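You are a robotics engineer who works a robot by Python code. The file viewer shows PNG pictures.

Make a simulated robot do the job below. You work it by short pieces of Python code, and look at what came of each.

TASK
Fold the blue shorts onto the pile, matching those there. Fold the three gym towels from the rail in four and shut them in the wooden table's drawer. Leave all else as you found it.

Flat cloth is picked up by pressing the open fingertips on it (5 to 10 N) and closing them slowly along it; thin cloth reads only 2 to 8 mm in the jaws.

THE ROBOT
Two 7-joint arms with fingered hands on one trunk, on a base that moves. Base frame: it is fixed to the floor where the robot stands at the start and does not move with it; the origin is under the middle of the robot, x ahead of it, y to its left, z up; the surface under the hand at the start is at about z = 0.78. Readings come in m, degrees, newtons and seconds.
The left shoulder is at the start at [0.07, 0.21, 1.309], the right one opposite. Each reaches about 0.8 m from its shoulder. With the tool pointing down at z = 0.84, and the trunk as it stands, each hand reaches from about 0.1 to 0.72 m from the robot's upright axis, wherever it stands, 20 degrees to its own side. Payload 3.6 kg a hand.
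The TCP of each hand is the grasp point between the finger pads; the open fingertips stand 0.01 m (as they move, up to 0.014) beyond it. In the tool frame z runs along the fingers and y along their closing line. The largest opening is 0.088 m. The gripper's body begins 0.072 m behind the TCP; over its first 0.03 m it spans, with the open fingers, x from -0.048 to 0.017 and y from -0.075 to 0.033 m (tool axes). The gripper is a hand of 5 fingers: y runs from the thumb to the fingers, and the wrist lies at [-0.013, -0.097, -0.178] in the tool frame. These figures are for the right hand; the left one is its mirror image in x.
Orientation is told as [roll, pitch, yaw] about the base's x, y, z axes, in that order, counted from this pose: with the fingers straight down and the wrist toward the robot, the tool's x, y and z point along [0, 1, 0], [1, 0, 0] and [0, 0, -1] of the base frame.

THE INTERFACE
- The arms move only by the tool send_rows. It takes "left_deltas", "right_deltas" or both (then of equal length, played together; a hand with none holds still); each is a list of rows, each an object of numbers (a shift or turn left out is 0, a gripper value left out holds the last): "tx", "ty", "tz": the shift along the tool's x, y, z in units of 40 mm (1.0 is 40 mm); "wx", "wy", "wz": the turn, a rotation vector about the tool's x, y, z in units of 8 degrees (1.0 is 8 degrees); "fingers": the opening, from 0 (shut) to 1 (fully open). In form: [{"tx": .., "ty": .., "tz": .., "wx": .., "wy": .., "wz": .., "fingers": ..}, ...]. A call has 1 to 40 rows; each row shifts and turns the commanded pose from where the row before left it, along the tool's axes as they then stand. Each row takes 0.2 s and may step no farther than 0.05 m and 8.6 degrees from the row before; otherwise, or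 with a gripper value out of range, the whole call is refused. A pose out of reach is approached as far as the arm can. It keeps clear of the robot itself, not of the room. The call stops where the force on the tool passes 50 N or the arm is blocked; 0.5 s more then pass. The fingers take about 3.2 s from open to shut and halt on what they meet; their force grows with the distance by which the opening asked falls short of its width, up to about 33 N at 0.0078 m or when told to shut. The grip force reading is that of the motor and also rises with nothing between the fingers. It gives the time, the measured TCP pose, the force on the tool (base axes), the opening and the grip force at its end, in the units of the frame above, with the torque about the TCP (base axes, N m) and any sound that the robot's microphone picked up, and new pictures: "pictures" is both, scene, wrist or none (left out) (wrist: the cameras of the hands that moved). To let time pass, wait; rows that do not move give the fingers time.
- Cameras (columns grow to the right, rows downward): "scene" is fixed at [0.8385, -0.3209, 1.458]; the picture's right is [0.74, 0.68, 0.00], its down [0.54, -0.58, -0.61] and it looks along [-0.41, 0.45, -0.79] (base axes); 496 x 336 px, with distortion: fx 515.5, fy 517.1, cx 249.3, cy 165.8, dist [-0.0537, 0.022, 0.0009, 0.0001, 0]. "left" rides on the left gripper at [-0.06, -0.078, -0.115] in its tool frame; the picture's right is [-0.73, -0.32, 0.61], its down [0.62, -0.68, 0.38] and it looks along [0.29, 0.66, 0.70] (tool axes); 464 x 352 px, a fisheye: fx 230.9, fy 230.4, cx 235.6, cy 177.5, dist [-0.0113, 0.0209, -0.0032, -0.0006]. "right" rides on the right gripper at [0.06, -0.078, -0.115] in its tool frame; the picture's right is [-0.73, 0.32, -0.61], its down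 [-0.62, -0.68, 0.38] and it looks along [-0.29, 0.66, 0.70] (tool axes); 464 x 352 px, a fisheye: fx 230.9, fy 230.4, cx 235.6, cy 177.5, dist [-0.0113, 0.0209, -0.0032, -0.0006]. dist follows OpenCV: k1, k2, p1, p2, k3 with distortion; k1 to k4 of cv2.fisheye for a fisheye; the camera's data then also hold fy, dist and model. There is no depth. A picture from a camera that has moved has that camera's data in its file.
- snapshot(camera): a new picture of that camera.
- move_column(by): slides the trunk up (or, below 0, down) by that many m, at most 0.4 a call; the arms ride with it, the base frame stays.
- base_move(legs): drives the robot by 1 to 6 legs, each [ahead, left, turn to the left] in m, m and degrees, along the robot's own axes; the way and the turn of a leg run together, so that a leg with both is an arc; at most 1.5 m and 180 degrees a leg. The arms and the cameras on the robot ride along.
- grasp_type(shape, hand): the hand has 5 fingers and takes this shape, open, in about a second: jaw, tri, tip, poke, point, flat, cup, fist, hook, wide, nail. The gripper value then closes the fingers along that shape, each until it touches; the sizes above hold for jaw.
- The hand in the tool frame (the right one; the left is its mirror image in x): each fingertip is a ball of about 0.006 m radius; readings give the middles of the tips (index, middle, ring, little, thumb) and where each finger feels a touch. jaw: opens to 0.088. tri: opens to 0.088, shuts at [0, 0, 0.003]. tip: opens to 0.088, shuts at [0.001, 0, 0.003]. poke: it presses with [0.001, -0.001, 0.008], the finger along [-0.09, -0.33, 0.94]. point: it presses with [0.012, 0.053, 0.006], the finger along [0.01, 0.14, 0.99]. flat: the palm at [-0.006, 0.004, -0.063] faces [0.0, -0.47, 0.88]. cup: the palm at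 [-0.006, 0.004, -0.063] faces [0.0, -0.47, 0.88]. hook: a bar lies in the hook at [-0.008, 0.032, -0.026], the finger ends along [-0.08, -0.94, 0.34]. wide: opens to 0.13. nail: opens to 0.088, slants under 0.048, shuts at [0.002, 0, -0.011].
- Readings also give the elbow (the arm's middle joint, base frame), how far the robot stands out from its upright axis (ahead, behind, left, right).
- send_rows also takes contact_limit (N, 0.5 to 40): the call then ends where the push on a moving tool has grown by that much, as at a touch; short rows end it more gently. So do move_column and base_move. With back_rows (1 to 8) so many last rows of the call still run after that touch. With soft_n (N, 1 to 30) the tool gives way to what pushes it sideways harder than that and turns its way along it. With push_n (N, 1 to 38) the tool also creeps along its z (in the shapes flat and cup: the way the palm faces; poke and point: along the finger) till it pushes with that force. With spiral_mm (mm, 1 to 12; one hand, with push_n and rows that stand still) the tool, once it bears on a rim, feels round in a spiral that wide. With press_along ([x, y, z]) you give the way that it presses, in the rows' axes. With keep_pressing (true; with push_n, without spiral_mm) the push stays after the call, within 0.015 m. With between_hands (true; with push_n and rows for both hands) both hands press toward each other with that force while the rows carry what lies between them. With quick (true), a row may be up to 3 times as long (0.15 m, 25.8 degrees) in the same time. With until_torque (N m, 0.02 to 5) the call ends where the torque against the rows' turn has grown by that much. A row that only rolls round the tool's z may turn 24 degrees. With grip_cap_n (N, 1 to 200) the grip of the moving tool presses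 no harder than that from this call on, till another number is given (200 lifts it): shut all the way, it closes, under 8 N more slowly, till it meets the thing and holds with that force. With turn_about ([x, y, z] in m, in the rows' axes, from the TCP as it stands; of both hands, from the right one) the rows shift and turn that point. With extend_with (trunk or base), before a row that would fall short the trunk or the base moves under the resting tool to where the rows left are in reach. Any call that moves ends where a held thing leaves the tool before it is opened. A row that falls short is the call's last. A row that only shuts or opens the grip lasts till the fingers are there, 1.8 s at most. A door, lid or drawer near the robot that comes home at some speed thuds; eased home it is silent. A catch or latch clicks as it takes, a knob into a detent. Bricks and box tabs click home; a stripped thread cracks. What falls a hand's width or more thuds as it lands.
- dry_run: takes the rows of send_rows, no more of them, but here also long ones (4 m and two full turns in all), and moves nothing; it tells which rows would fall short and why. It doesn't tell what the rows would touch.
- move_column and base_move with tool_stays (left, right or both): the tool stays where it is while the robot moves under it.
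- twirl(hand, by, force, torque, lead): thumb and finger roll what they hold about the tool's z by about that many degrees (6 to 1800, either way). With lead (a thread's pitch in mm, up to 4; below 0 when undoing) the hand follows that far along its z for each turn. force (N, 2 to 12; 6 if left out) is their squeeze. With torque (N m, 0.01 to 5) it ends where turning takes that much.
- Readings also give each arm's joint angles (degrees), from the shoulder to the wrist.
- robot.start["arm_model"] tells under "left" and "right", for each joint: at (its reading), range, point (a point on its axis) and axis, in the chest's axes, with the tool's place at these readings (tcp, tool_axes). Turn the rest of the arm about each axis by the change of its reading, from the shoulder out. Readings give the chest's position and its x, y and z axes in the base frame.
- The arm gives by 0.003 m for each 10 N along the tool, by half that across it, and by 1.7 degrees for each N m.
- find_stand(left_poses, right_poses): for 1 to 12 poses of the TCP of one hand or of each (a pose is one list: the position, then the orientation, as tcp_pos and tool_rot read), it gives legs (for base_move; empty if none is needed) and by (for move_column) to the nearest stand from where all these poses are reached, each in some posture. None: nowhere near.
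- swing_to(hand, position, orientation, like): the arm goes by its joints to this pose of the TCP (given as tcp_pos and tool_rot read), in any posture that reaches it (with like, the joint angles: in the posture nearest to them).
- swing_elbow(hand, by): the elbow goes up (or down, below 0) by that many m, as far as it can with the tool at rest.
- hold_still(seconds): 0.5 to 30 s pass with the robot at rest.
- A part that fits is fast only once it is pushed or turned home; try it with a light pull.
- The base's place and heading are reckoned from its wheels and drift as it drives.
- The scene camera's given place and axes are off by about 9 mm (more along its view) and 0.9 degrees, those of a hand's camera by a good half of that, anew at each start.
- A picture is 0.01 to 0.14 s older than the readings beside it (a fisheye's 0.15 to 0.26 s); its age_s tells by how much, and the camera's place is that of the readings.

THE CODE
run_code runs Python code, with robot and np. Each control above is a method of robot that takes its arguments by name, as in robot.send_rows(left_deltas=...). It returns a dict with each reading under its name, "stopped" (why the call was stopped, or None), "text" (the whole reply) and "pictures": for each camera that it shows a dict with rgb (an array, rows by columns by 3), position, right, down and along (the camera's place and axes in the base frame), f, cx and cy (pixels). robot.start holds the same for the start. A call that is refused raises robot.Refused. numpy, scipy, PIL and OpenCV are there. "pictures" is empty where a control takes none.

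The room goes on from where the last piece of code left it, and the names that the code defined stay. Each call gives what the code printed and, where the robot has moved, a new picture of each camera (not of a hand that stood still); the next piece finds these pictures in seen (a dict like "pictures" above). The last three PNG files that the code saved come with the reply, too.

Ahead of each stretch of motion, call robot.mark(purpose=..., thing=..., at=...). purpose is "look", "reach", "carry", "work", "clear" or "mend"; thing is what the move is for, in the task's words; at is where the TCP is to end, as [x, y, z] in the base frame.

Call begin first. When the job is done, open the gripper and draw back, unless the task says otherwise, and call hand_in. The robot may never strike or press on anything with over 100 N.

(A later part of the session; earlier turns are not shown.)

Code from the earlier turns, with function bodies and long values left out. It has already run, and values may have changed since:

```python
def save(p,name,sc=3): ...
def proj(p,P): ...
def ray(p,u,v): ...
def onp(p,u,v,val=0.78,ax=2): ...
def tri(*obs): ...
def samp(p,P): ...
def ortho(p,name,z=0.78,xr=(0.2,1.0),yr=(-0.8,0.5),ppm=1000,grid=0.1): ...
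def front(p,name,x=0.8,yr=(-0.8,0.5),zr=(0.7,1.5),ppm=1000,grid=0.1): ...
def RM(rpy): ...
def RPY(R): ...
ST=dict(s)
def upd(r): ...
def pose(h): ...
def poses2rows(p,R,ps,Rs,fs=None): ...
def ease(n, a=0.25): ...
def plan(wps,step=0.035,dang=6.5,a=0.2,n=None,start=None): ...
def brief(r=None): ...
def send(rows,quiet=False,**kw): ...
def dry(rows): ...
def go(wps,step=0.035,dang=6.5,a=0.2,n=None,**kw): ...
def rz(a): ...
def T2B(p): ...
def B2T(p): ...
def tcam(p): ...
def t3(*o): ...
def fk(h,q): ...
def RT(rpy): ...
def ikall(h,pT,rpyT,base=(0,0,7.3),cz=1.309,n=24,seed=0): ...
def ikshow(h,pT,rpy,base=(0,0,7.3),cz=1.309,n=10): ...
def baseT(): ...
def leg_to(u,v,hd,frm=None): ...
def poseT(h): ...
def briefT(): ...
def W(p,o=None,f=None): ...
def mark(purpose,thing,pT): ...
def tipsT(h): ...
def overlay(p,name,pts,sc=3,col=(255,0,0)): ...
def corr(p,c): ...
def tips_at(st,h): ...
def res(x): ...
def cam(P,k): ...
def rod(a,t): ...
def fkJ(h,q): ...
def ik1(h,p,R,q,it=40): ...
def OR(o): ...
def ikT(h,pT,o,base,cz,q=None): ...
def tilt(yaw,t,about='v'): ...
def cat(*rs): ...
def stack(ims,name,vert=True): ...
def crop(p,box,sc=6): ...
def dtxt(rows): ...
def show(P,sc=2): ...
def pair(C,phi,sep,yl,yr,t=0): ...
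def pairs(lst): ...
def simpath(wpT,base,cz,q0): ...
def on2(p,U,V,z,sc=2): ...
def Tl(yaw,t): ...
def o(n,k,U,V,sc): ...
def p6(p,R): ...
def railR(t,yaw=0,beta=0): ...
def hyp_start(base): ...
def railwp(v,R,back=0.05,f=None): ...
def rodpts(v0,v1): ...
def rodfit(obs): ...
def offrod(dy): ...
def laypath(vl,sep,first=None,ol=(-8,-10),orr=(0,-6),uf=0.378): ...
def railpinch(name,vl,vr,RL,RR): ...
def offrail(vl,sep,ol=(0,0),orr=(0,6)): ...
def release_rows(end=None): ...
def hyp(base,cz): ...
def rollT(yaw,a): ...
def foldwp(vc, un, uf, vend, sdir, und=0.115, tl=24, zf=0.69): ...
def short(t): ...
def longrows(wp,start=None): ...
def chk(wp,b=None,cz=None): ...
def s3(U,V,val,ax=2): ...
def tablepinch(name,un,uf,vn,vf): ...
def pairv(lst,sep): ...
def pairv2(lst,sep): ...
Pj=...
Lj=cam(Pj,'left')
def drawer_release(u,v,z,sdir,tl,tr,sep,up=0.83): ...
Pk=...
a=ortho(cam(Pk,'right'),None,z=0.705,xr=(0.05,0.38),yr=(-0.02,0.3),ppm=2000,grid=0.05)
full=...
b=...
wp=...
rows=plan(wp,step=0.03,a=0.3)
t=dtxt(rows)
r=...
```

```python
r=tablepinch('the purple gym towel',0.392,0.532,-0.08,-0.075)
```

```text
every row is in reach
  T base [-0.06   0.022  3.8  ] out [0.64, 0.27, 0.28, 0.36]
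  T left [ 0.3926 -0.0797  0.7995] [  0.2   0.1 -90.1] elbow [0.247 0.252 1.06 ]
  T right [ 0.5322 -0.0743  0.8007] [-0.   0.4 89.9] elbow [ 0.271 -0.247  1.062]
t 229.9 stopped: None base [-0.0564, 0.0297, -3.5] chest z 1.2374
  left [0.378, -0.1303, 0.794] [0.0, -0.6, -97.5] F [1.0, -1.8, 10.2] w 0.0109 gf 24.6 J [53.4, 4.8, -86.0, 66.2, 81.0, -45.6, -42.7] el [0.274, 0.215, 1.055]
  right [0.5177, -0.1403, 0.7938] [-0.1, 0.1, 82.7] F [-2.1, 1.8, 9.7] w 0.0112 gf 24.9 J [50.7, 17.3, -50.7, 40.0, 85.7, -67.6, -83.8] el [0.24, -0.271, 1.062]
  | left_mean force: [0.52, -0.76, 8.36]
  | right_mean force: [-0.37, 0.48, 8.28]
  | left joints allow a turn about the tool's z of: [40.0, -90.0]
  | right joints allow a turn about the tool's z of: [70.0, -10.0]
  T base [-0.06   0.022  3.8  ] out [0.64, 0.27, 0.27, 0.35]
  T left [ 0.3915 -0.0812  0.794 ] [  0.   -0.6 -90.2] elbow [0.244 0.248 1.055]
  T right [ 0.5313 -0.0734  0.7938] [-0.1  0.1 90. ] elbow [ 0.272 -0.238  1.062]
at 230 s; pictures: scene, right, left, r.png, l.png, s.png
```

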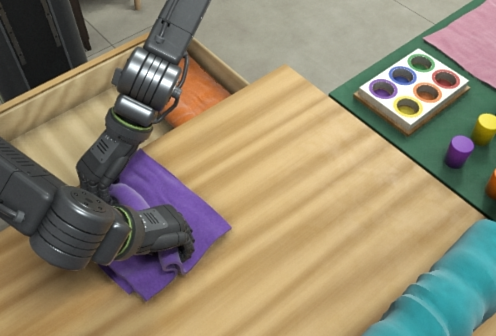

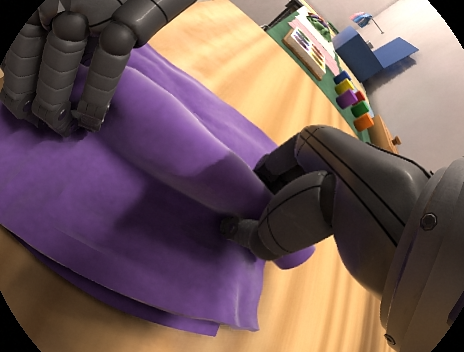

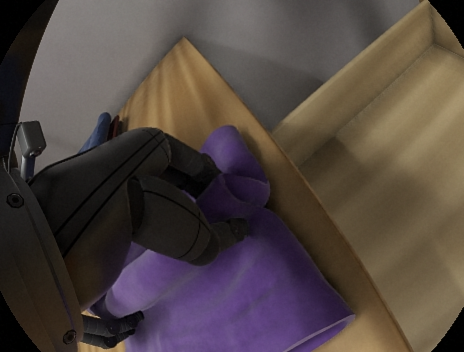

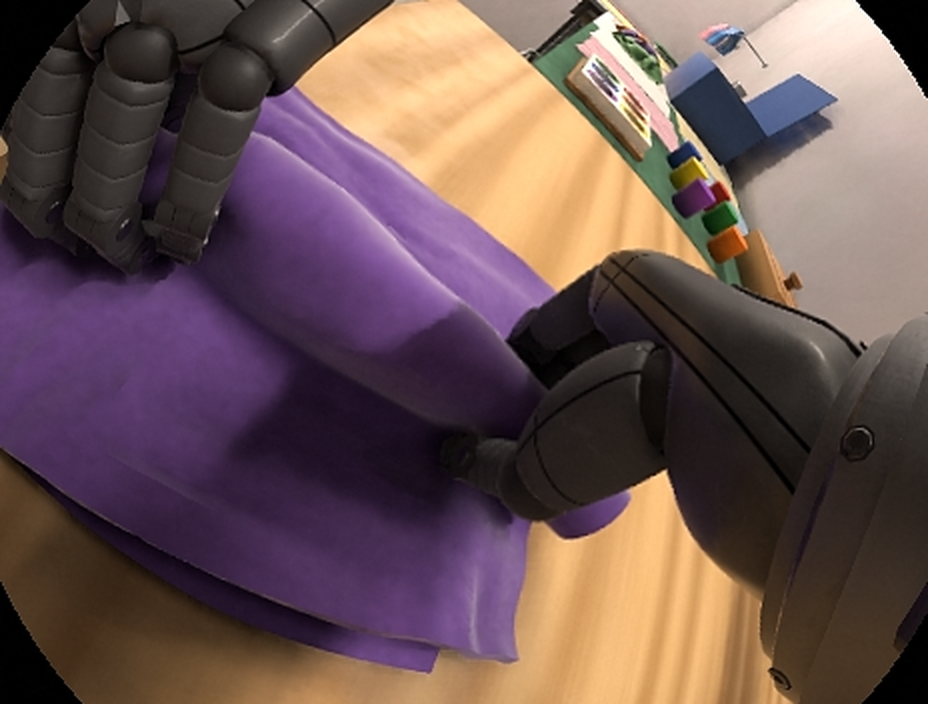

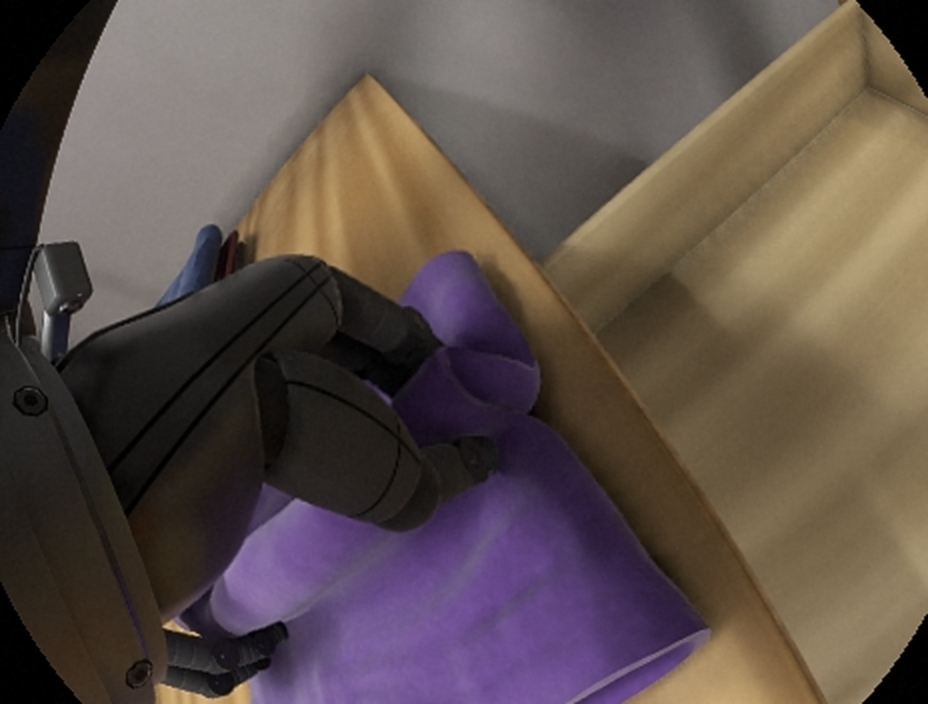

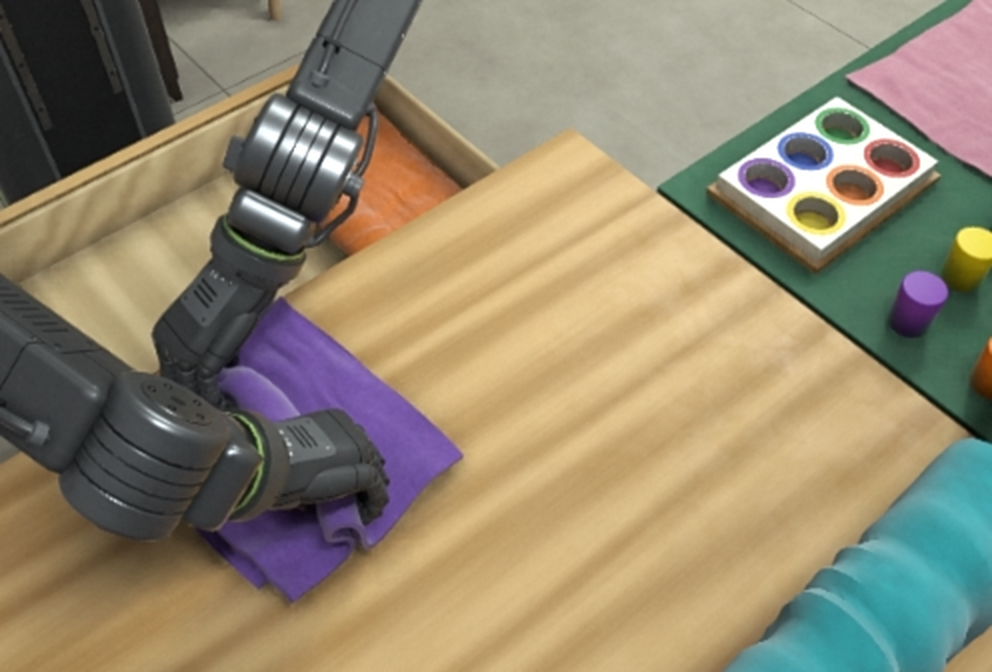

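```python
wp=pairv2([(0.386,-0.079,0.86,0,0),(0.348,-0.083,0.905,-5,-6),(0.20,-0.098,0.90,-16,-23),(0.135,-0.105,0.84,-24,-33)],0.14)
rows=plan(wp,step=0.022,a=0.3);t=dtxt(rows);print(len(rows['left_deltas']),t)
if 'every row' in t:
    mark('carry','the purple gym towel',[0.275,-0.105,0.84])
    r=send(rows,pictures='both');briefT();Pm=r['pictures'];show(Pm,3)
```

```text
22 every row is in reach
t 234.8 stopped: None base [-0.0564, 0.0297, -3.5] chest z 1.2383
  left [0.121, -0.1223, 0.8356] [0.0, -23.3, -97.3] F [2.0, -0.9, -0.5] w 0.0046 gf 25.0 J [28.9, 24.7, -92.7, 116.8, 28.9, -30.4, -1.4] el [0.171, 0.326, 0.983]
  right [0.2594, -0.14, 0.8367] [0.2, 32.8, 82.9] F [-1.4, 0.9, 0.3] w 0.0069 gf 25.2 J [64.1, 44.9, -102.4, 121.9, 57.4, -71.0, -2.8] el [0.2, -0.395, 1.129]
  | left joints allow a turn about the tool's z of: [80.0, -70.0]
  | right joints allow a turn about the tool's z of: [40.0, -100.0]
  T base [-0.06   0.022  3.8  ] out [0.38, 0.27, 0.37, 0.48]
  T left [ 0.1356 -0.1059  0.8356] [  0.  -23.3 -90. ] elbow [0.128 0.345 0.983]
  T right [ 0.2751 -0.1059  0.8367] [ 0.2 32.8 90.2] elbow [ 0.249 -0.366  1.129]
at 235 s; pictures: scene, right, left, r.png, l.png, s.png
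```

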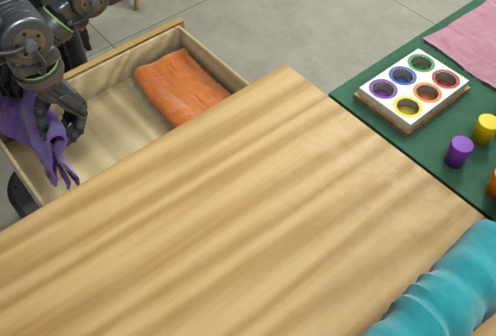

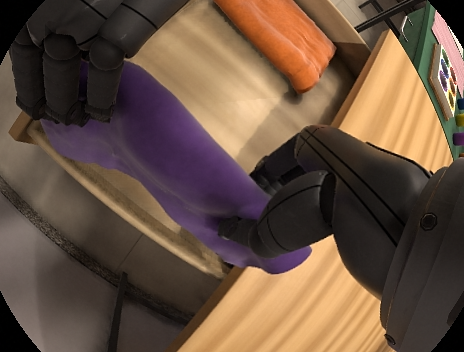

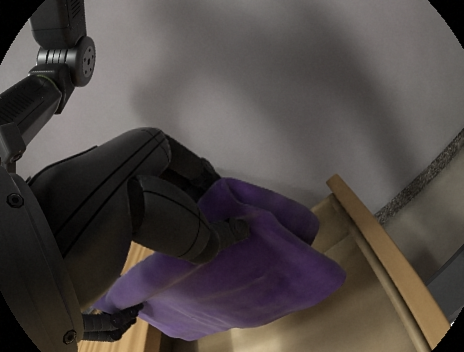

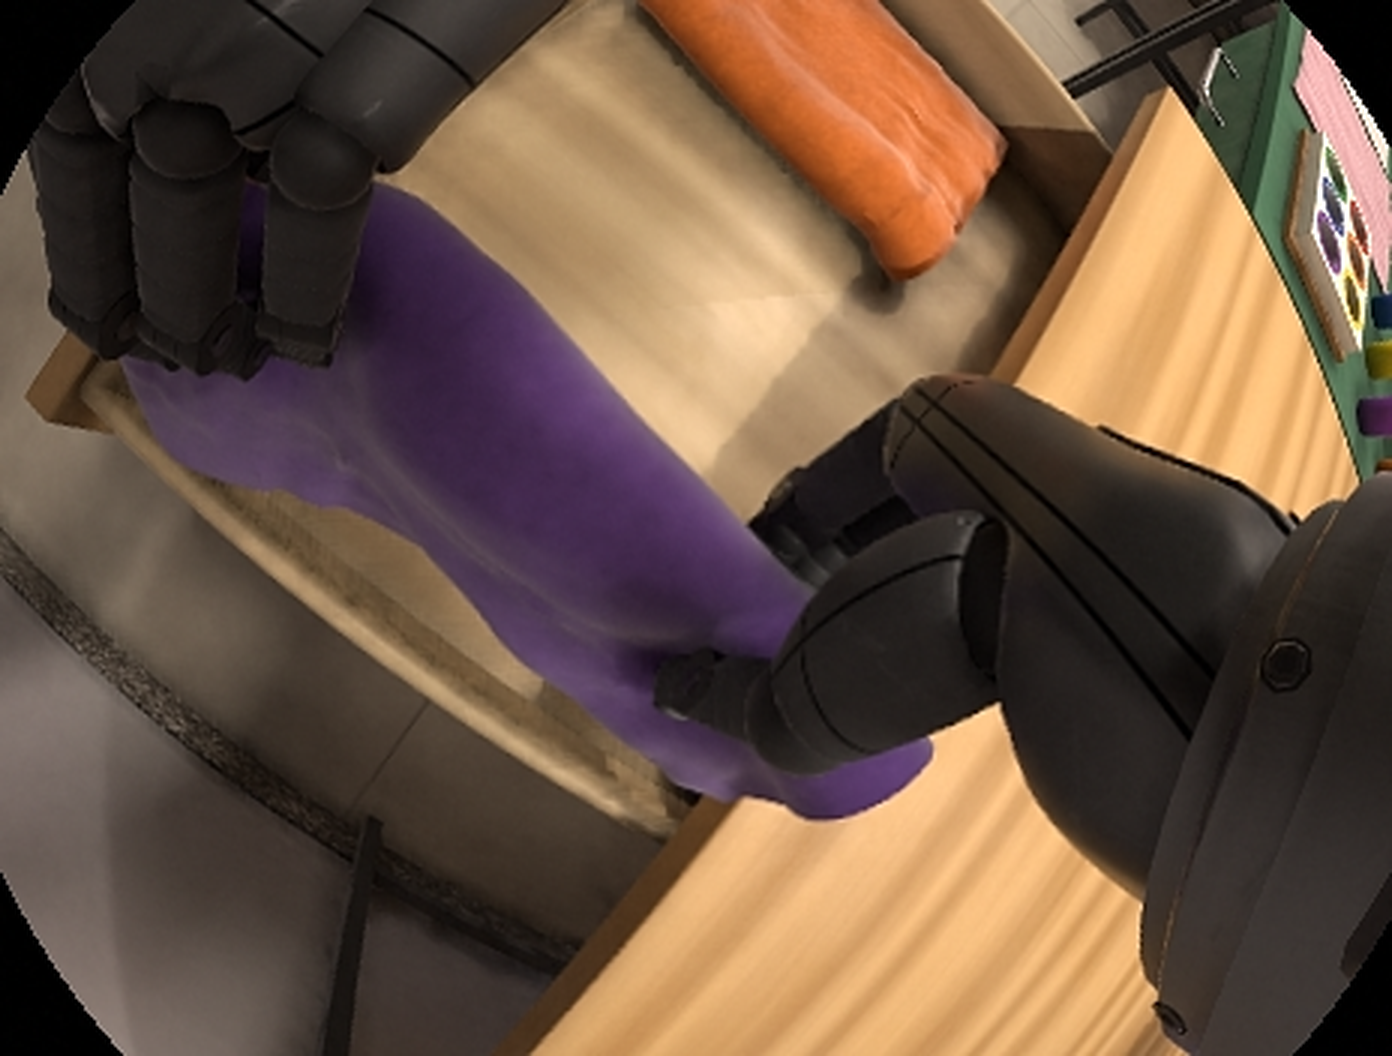

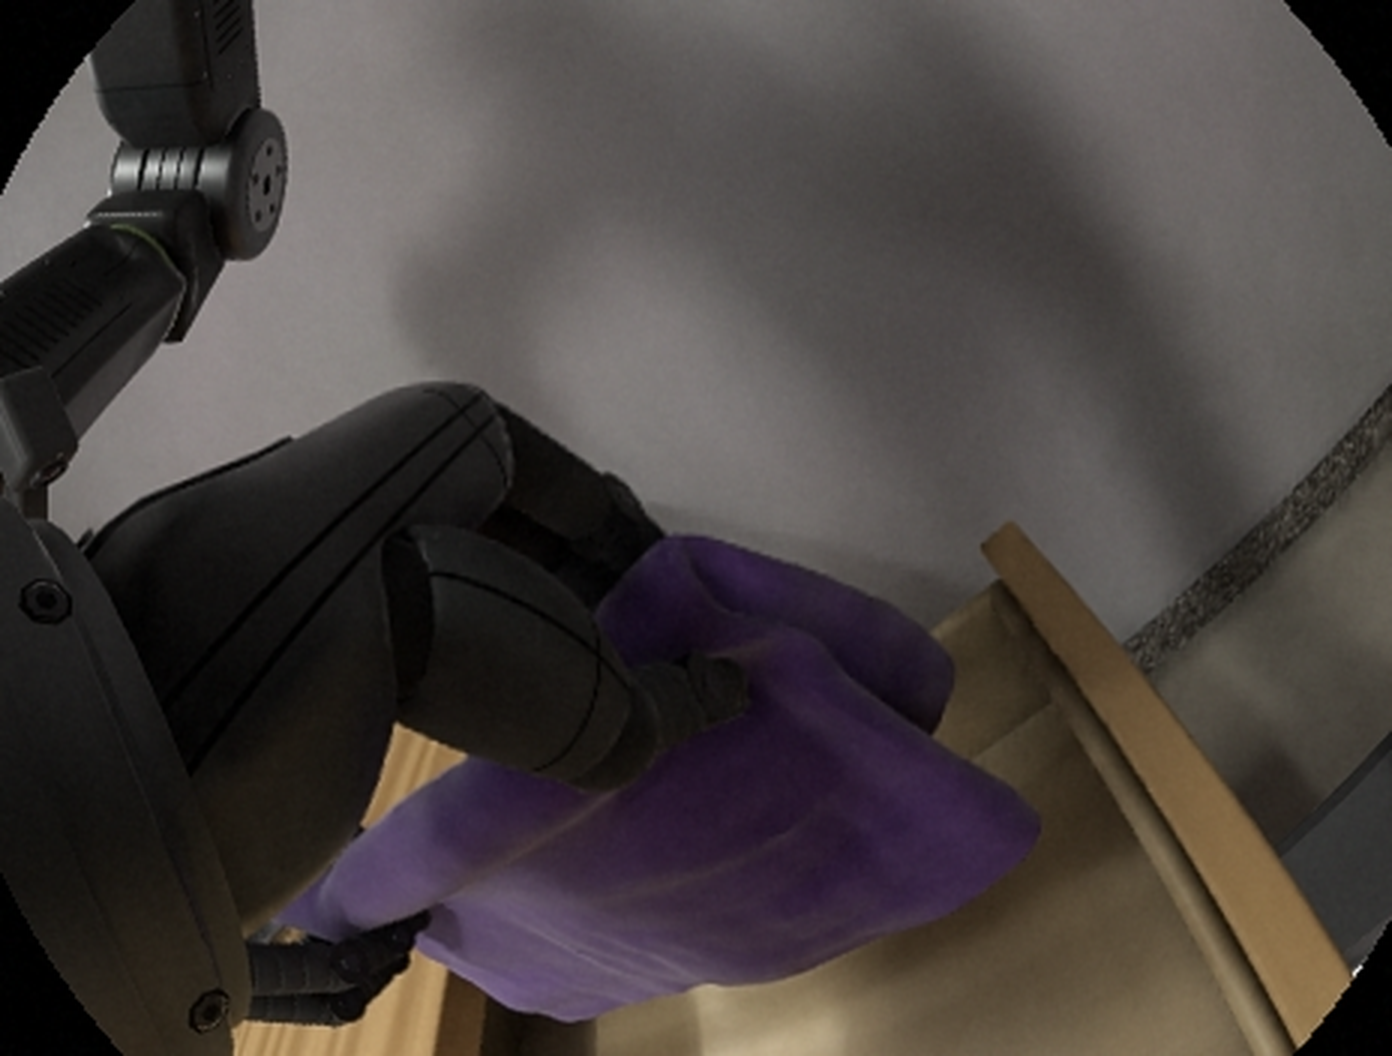

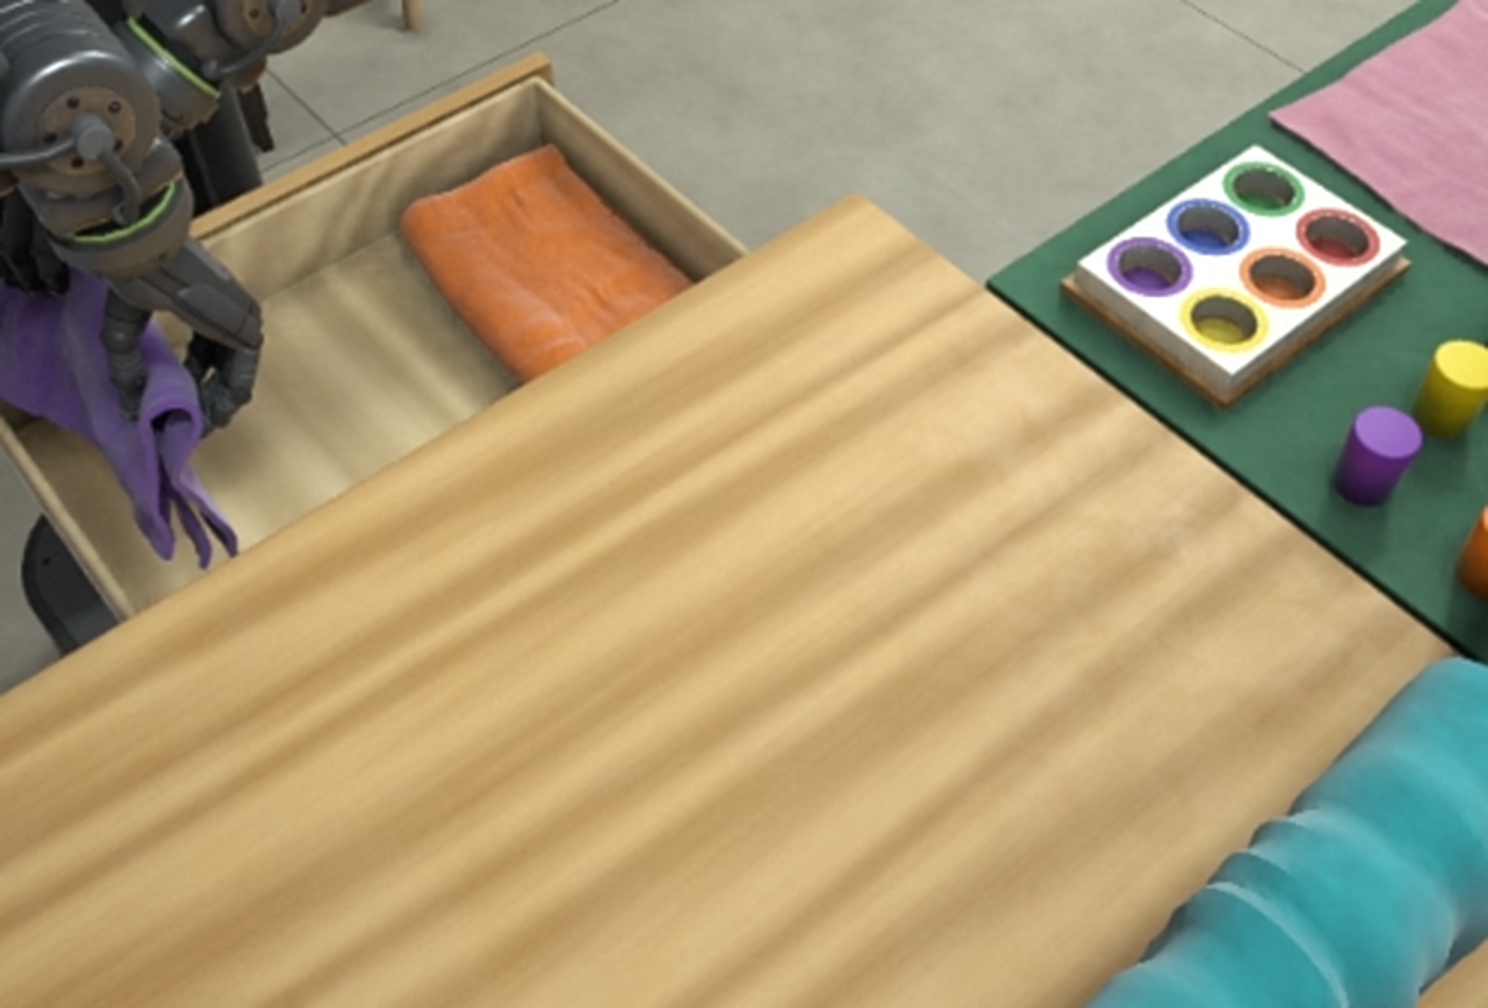

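```python
Lm=cam(Pm,'left');print(on2(Lm,1038,825,0.745,3),on2(Lm,570,1020,0.745,3),on2(Lm,950,690,0.76,3))
wp=pairv2([(0.134,-0.109,0.802,-26,-35),(0.134,-0.111,0.779,-27,-37),(0.134,-0.083,0.766,-26,-37),(0.134,-0.052,0.741,-25,-37),(0.134,-0.022,0.715,-24,-36)],0.14)
rows=plan(wp,step=0.01,a=0.2);t=dtxt(rows);print(len(rows['left_deltas']),t)
if 'every row' in t:
    mark('carry','the purple gym towel',[0.274,-0.022,0.715])
    r=send(rows,pictures='both');briefT();Pn=r['pictures'];save(Pn['right'],'r.png');save(Pn['left'],'l.png')
    ortho(cam(Pn,'right'),'o.png',z=0.70,xr=(0.05,0.38),yr=(-0.2,0.05),ppm=2500,grid=0.05)
```

```text
[ 0.106 -0.085  0.745] [ 0.296 -0.097  0.745] [ 0.108 -0.131  0.76 ]
20 every row is in reach
t 240.6 stopped: None base [-0.0564, 0.0297, -3.5] chest z 1.2386
  left [0.1305, -0.0397, 0.7147] [0.1, -24.4, -97.1] F [1.7, -1.3, 0.1] w 0.0043 gf 24.8 J [33.3, 31.3, -108.5, 97.4, 33.0, 0.8, -7.2] el [0.178, 0.36, 1.003]
  right [0.2697, -0.0581, 0.7142] [0.2, 36.4, 83.0] F [-1.2, 0.2, 0.6] w 0.0063 gf 24.9 J [52.0, 21.3, -105.6, 92.3, 49.9, -65.5, -1.3] el [0.225, -0.285, 1.05]
  | left joints allow a turn about the tool's z of: [80.0, -70.0]
  | right joints allow a turn about the tool's z of: [40.0, -80.0]
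  T base [-0.06   0.022  3.8  ] out [0.39, 0.27, 0.42, 0.36]
  T left [ 0.1345 -0.0228  0.7147] [  0.1 -24.4 -89.8] elbow [0.131 0.38  1.003]
  T right [ 0.2749 -0.0234  0.7142] [ 0.2 36.4 90.3] elbow [ 0.259 -0.254  1.05 ]
at 241 s; pictures: scene, right, left, r.png, l.png, o.png
```

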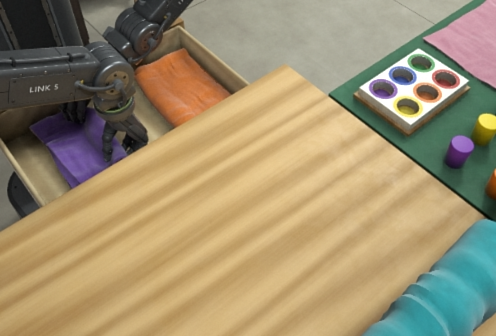

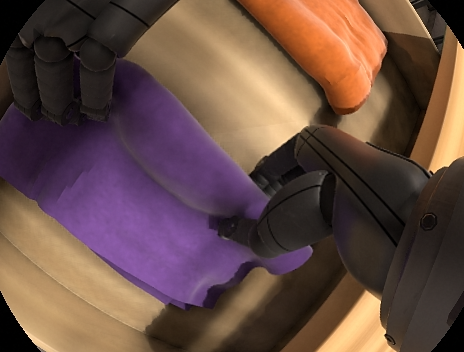

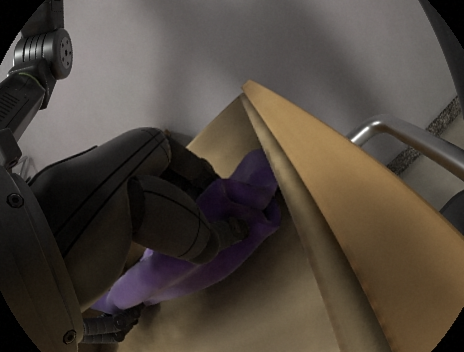

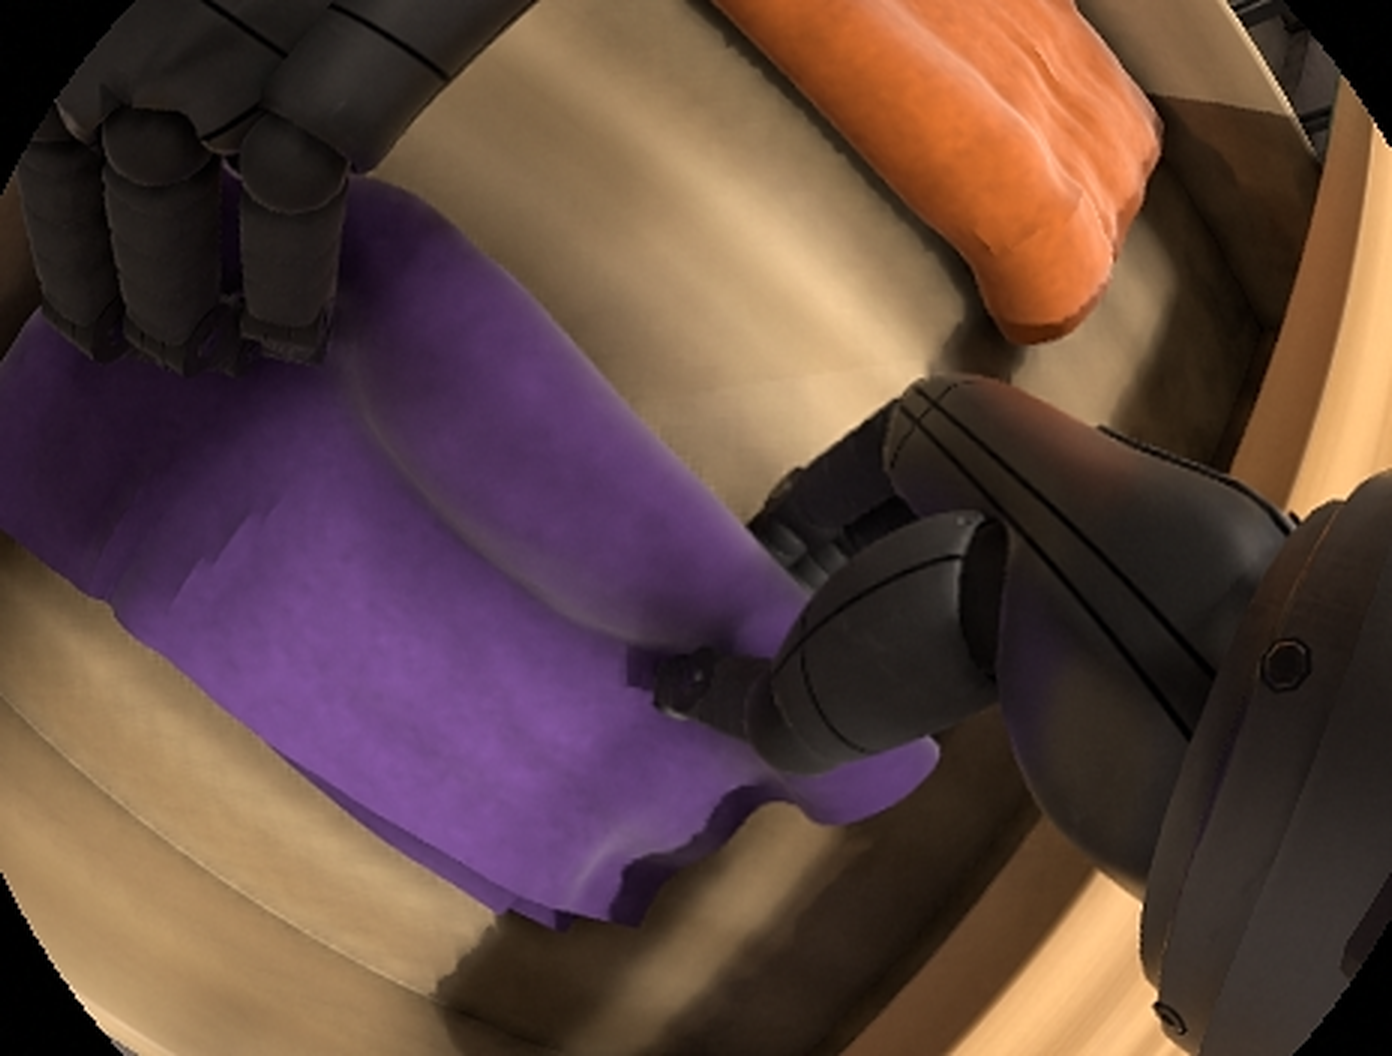

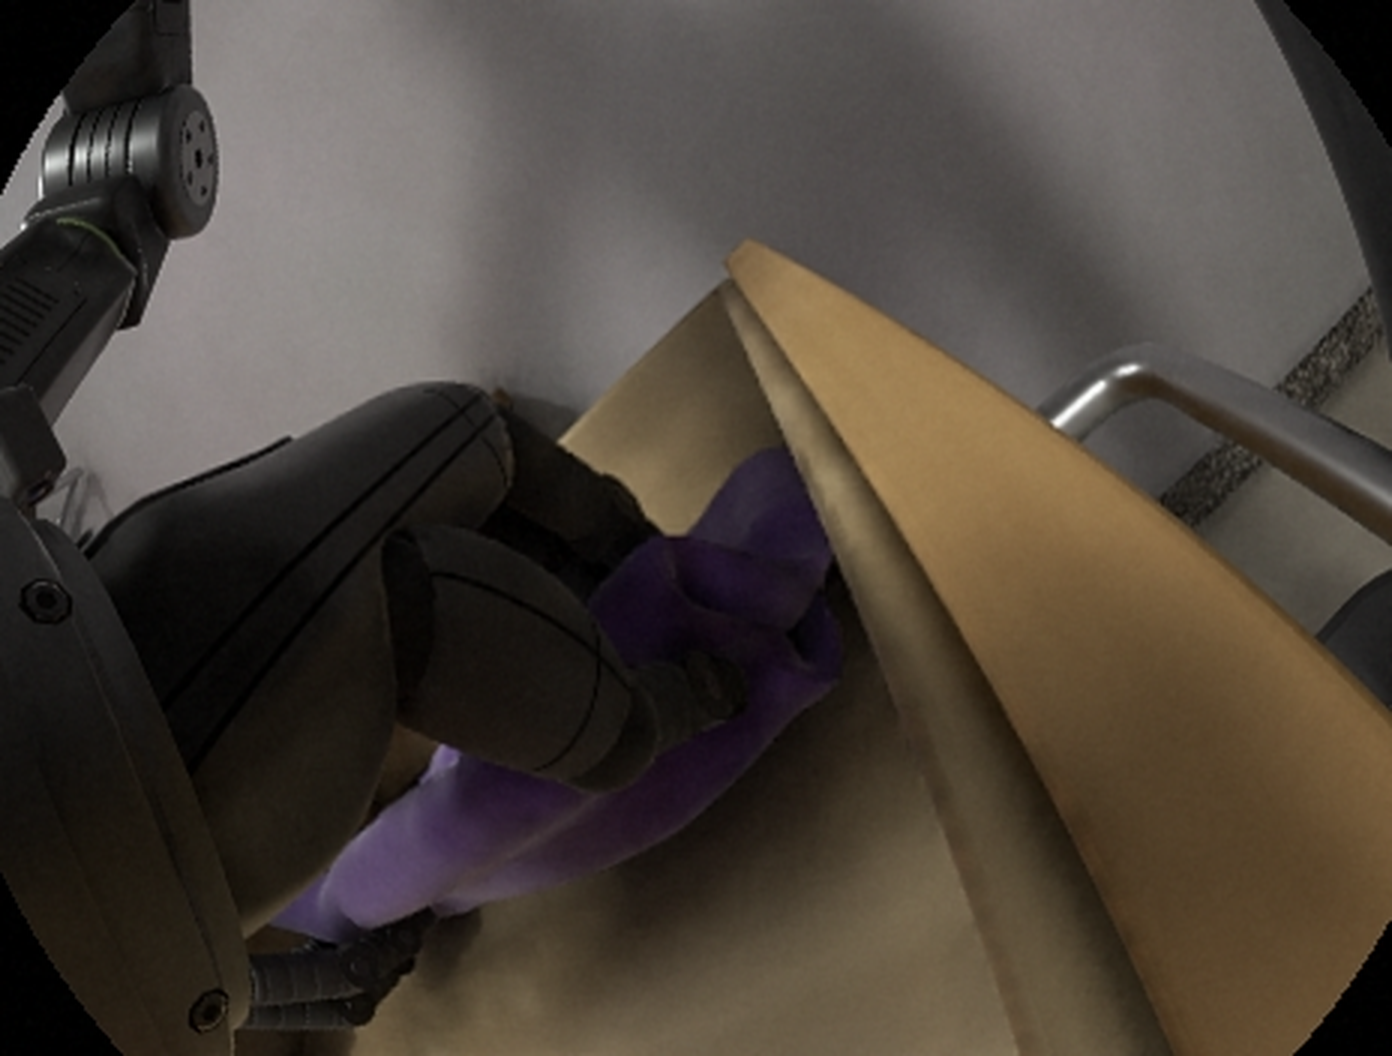

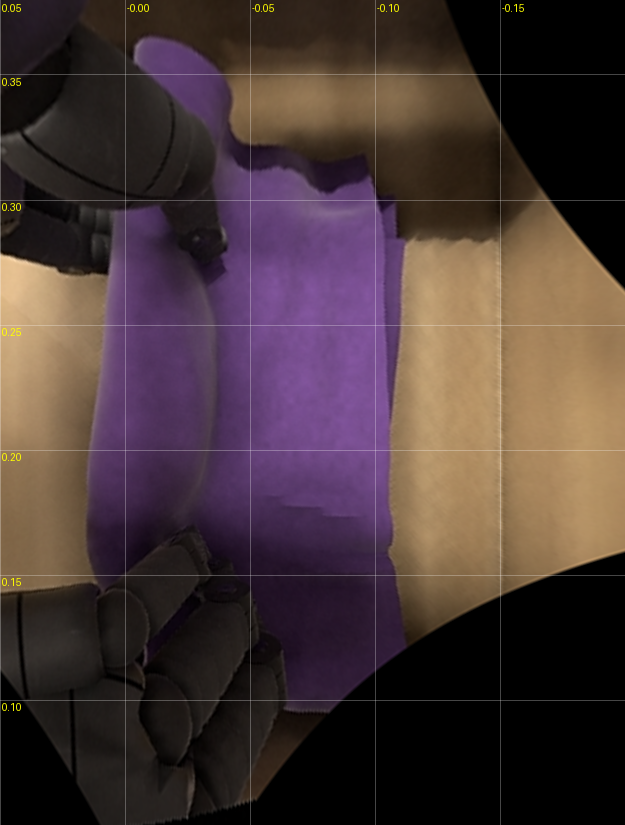

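```python
import inspect
briefT()
rows=plan(pairv2([(0.134,-0.069,0.712,-24,-36)],0.14),step=0.008)
print(dtxt(rows))
P={'scene':robot.snapshot(camera='scene')['pictures']['scene']}
for k in ('left','right'): P[k]=robot.snapshot(camera=k)['pictures'][k]
show(P,2)
```

```text
T base [-0.06   0.022  3.8  ] out [0.39, 0.27, 0.42, 0.36]
  T left [ 0.1345 -0.0228  0.7147] [  0.1 -24.4 -89.8] elbow [0.131 0.38  1.003]
  T right [ 0.2749 -0.0234  0.7142] [ 0.2 36.4 90.3] elbow [ 0.259 -0.254  1.05 ]
every row is in reach
at 241 s; pictures: scene, r.png, l.png, s.png
```

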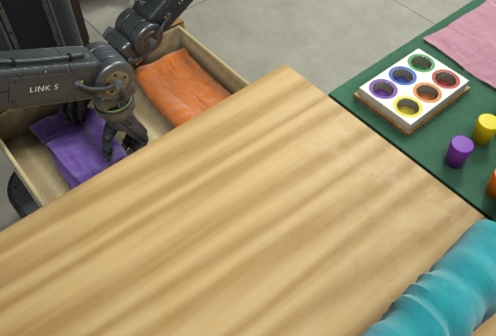

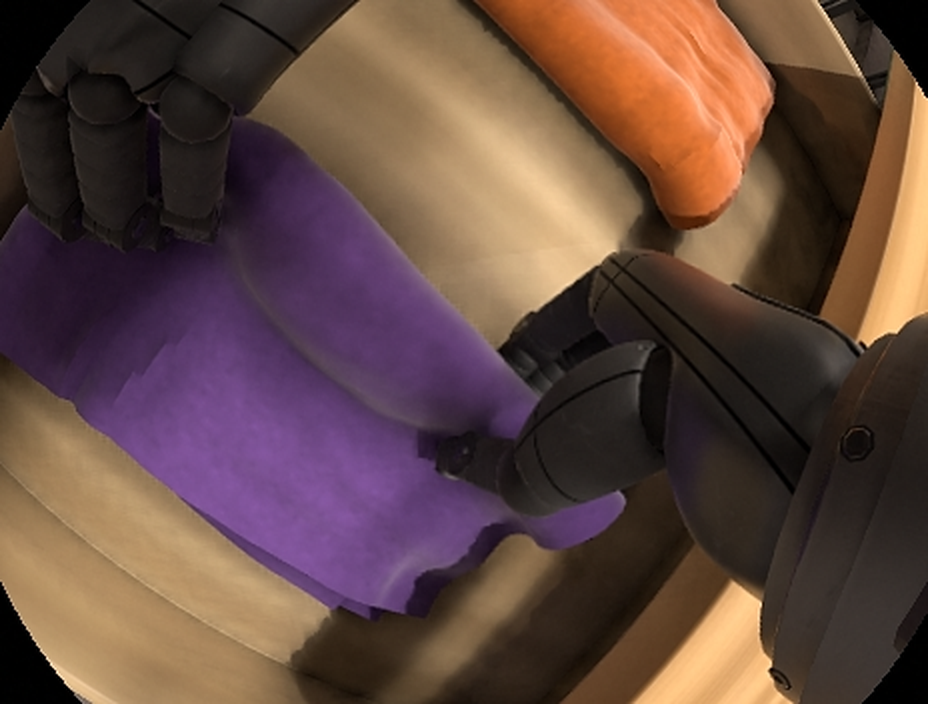

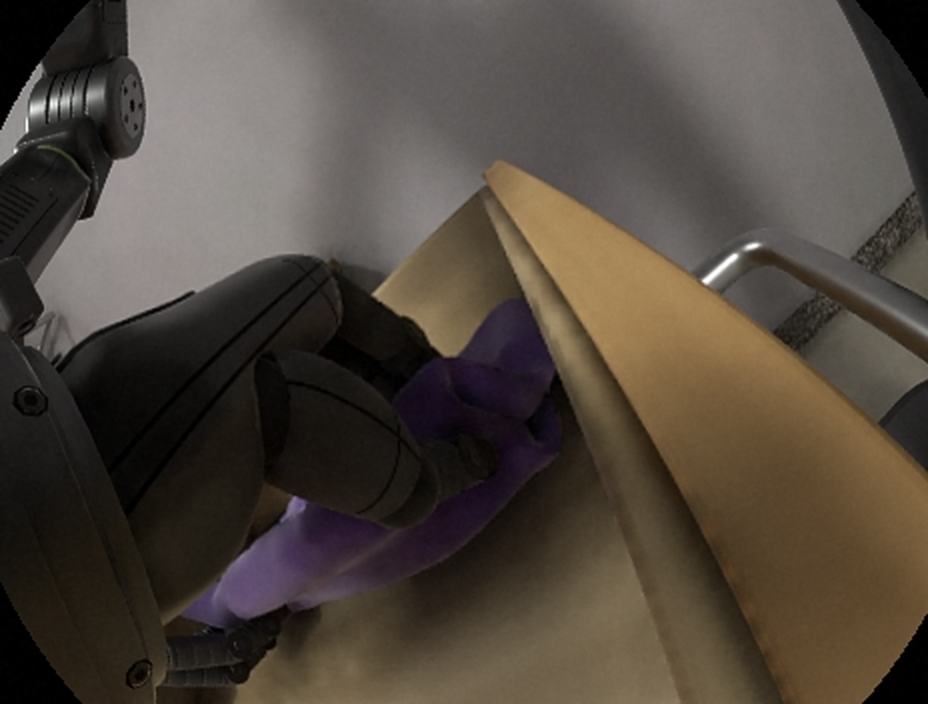

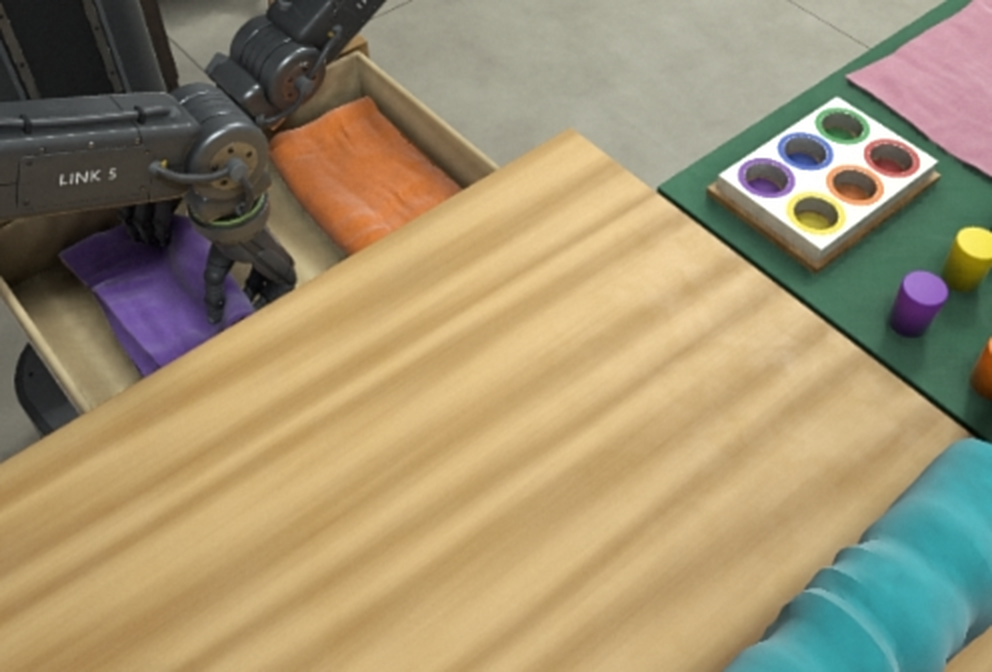

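```python
mark('carry','purple gym towel',[0.274,-0.069,0.712])
r=go(pairv2([(0.134,-0.069,0.712,-24,-36)],0.14),step=0.008,pictures='both',quiet=True);briefT();print(r['stopped'],r['left_contact_force'] if 'left_contact_force' in r else '',r.get('right_contact_force'))
show(r['pictures'],2)
```

```text
T base [-0.06   0.022  3.8  ] out [0.38, 0.27, 0.38, 0.41]
  T left [ 0.1336 -0.0694  0.7118] [ -0.1 -23.7 -90. ] elbow [0.129 0.343 0.983]
  T right [ 0.2733 -0.0692  0.7117] [ 0.  35.8 89.7] elbow [ 0.25  -0.296  1.058]
None [1.4, -0.4, 0.1] [-0.4, 0.7, 0.2]
at 242 s; pictures: scene, right, left, r.png, l.png, s.png
```

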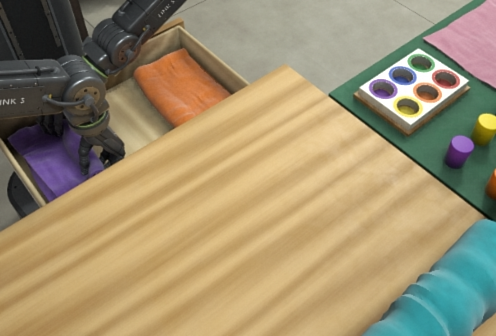

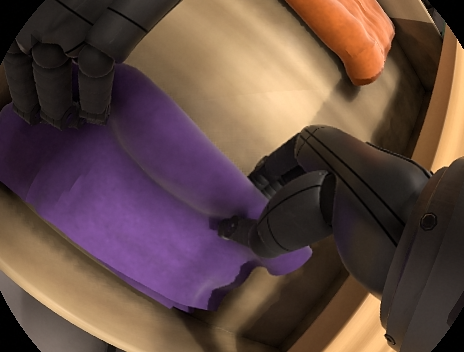

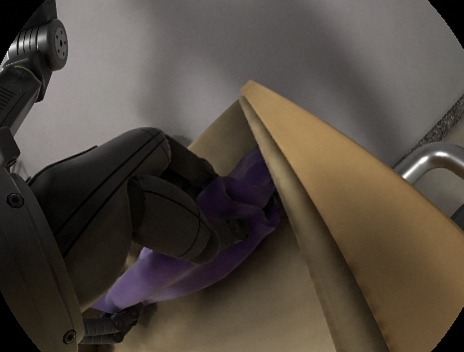

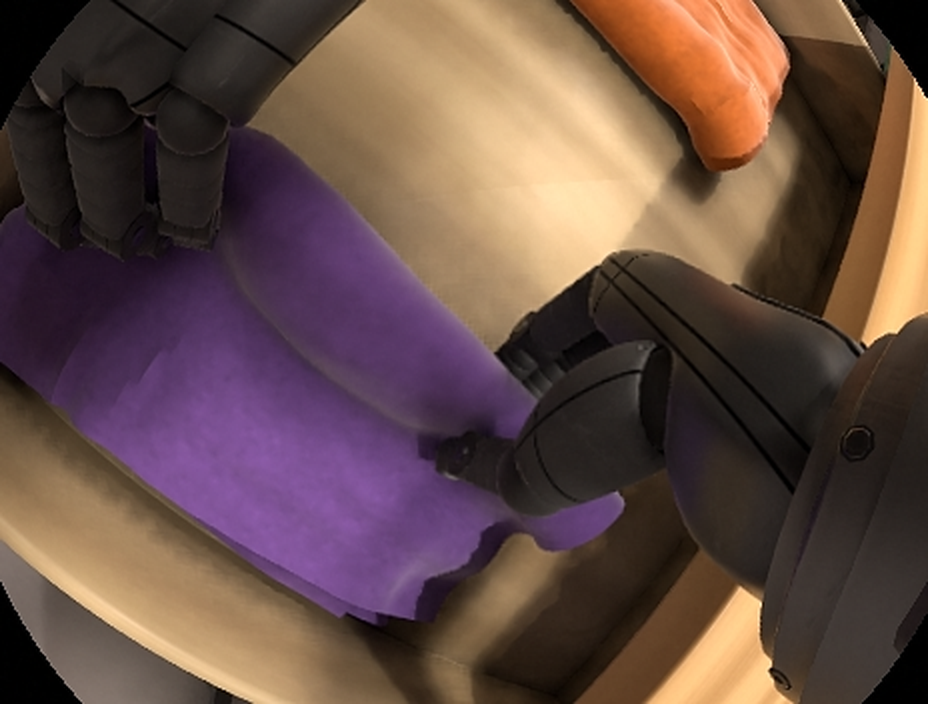

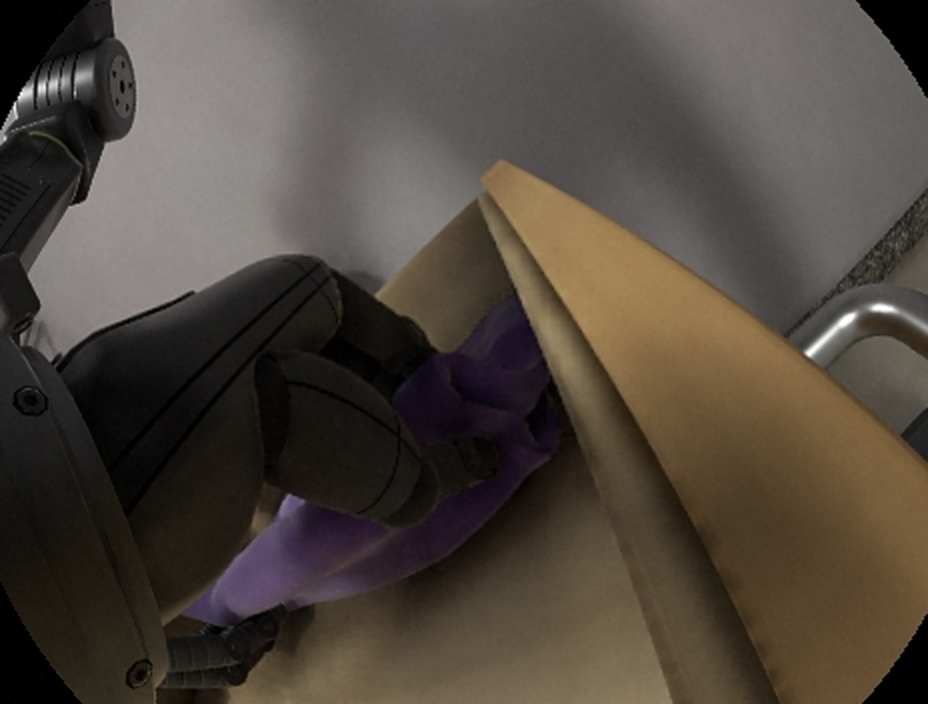

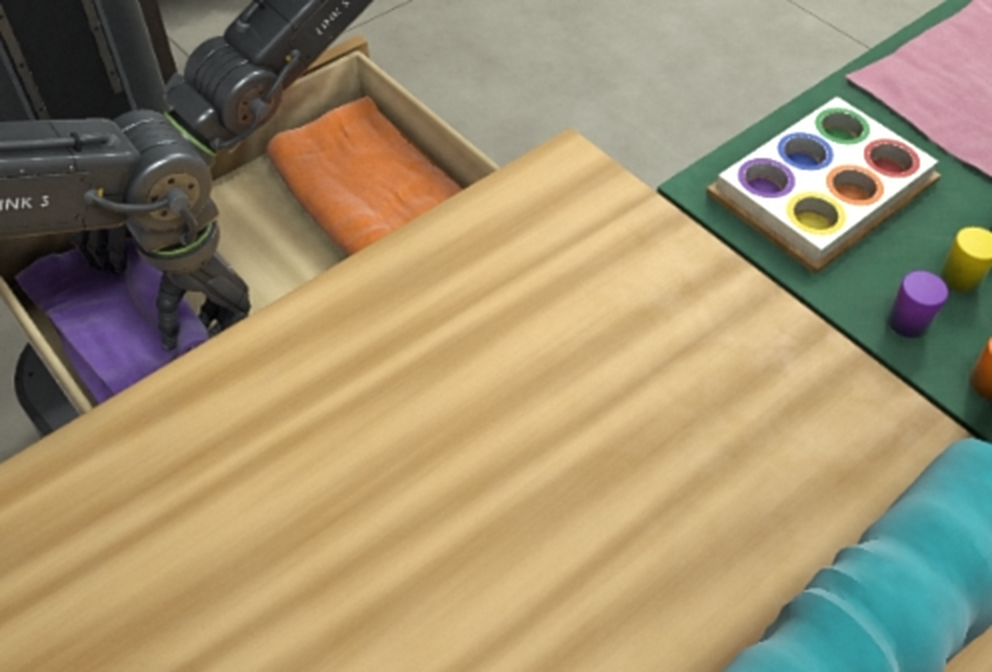

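```python
rows=drawer_release(0.134,-0.069,0.712,+1,-24,-36,0.14,0.85)
t=dtxt(rows);print(t,len(rows['left_deltas']))
if 'every row' in t:
    mark('clear','purple gym towel',[0.284,-0.014,0.85])
    r=send(rows,pictures='both',quiet=True);briefT();print(r['stopped'])
    show(r['pictures'],2);P=r['pictures']
```

```text
every row is in reach 15
  T base [-0.06   0.022  3.8  ] out [0.39, 0.27, 0.43, 0.45]
  T left [ 0.144  -0.0131  0.8498] [ -0.1  -9.9 -89.7] elbow [0.147 0.405 1.03 ]
  T right [ 0.2837 -0.0148  0.8501] [-0.2 14.6 90.2] elbow [ 0.256 -0.346  1.113]
None
at 247 s; pictures: scene, right, left, r.png, l.png, s.png
```

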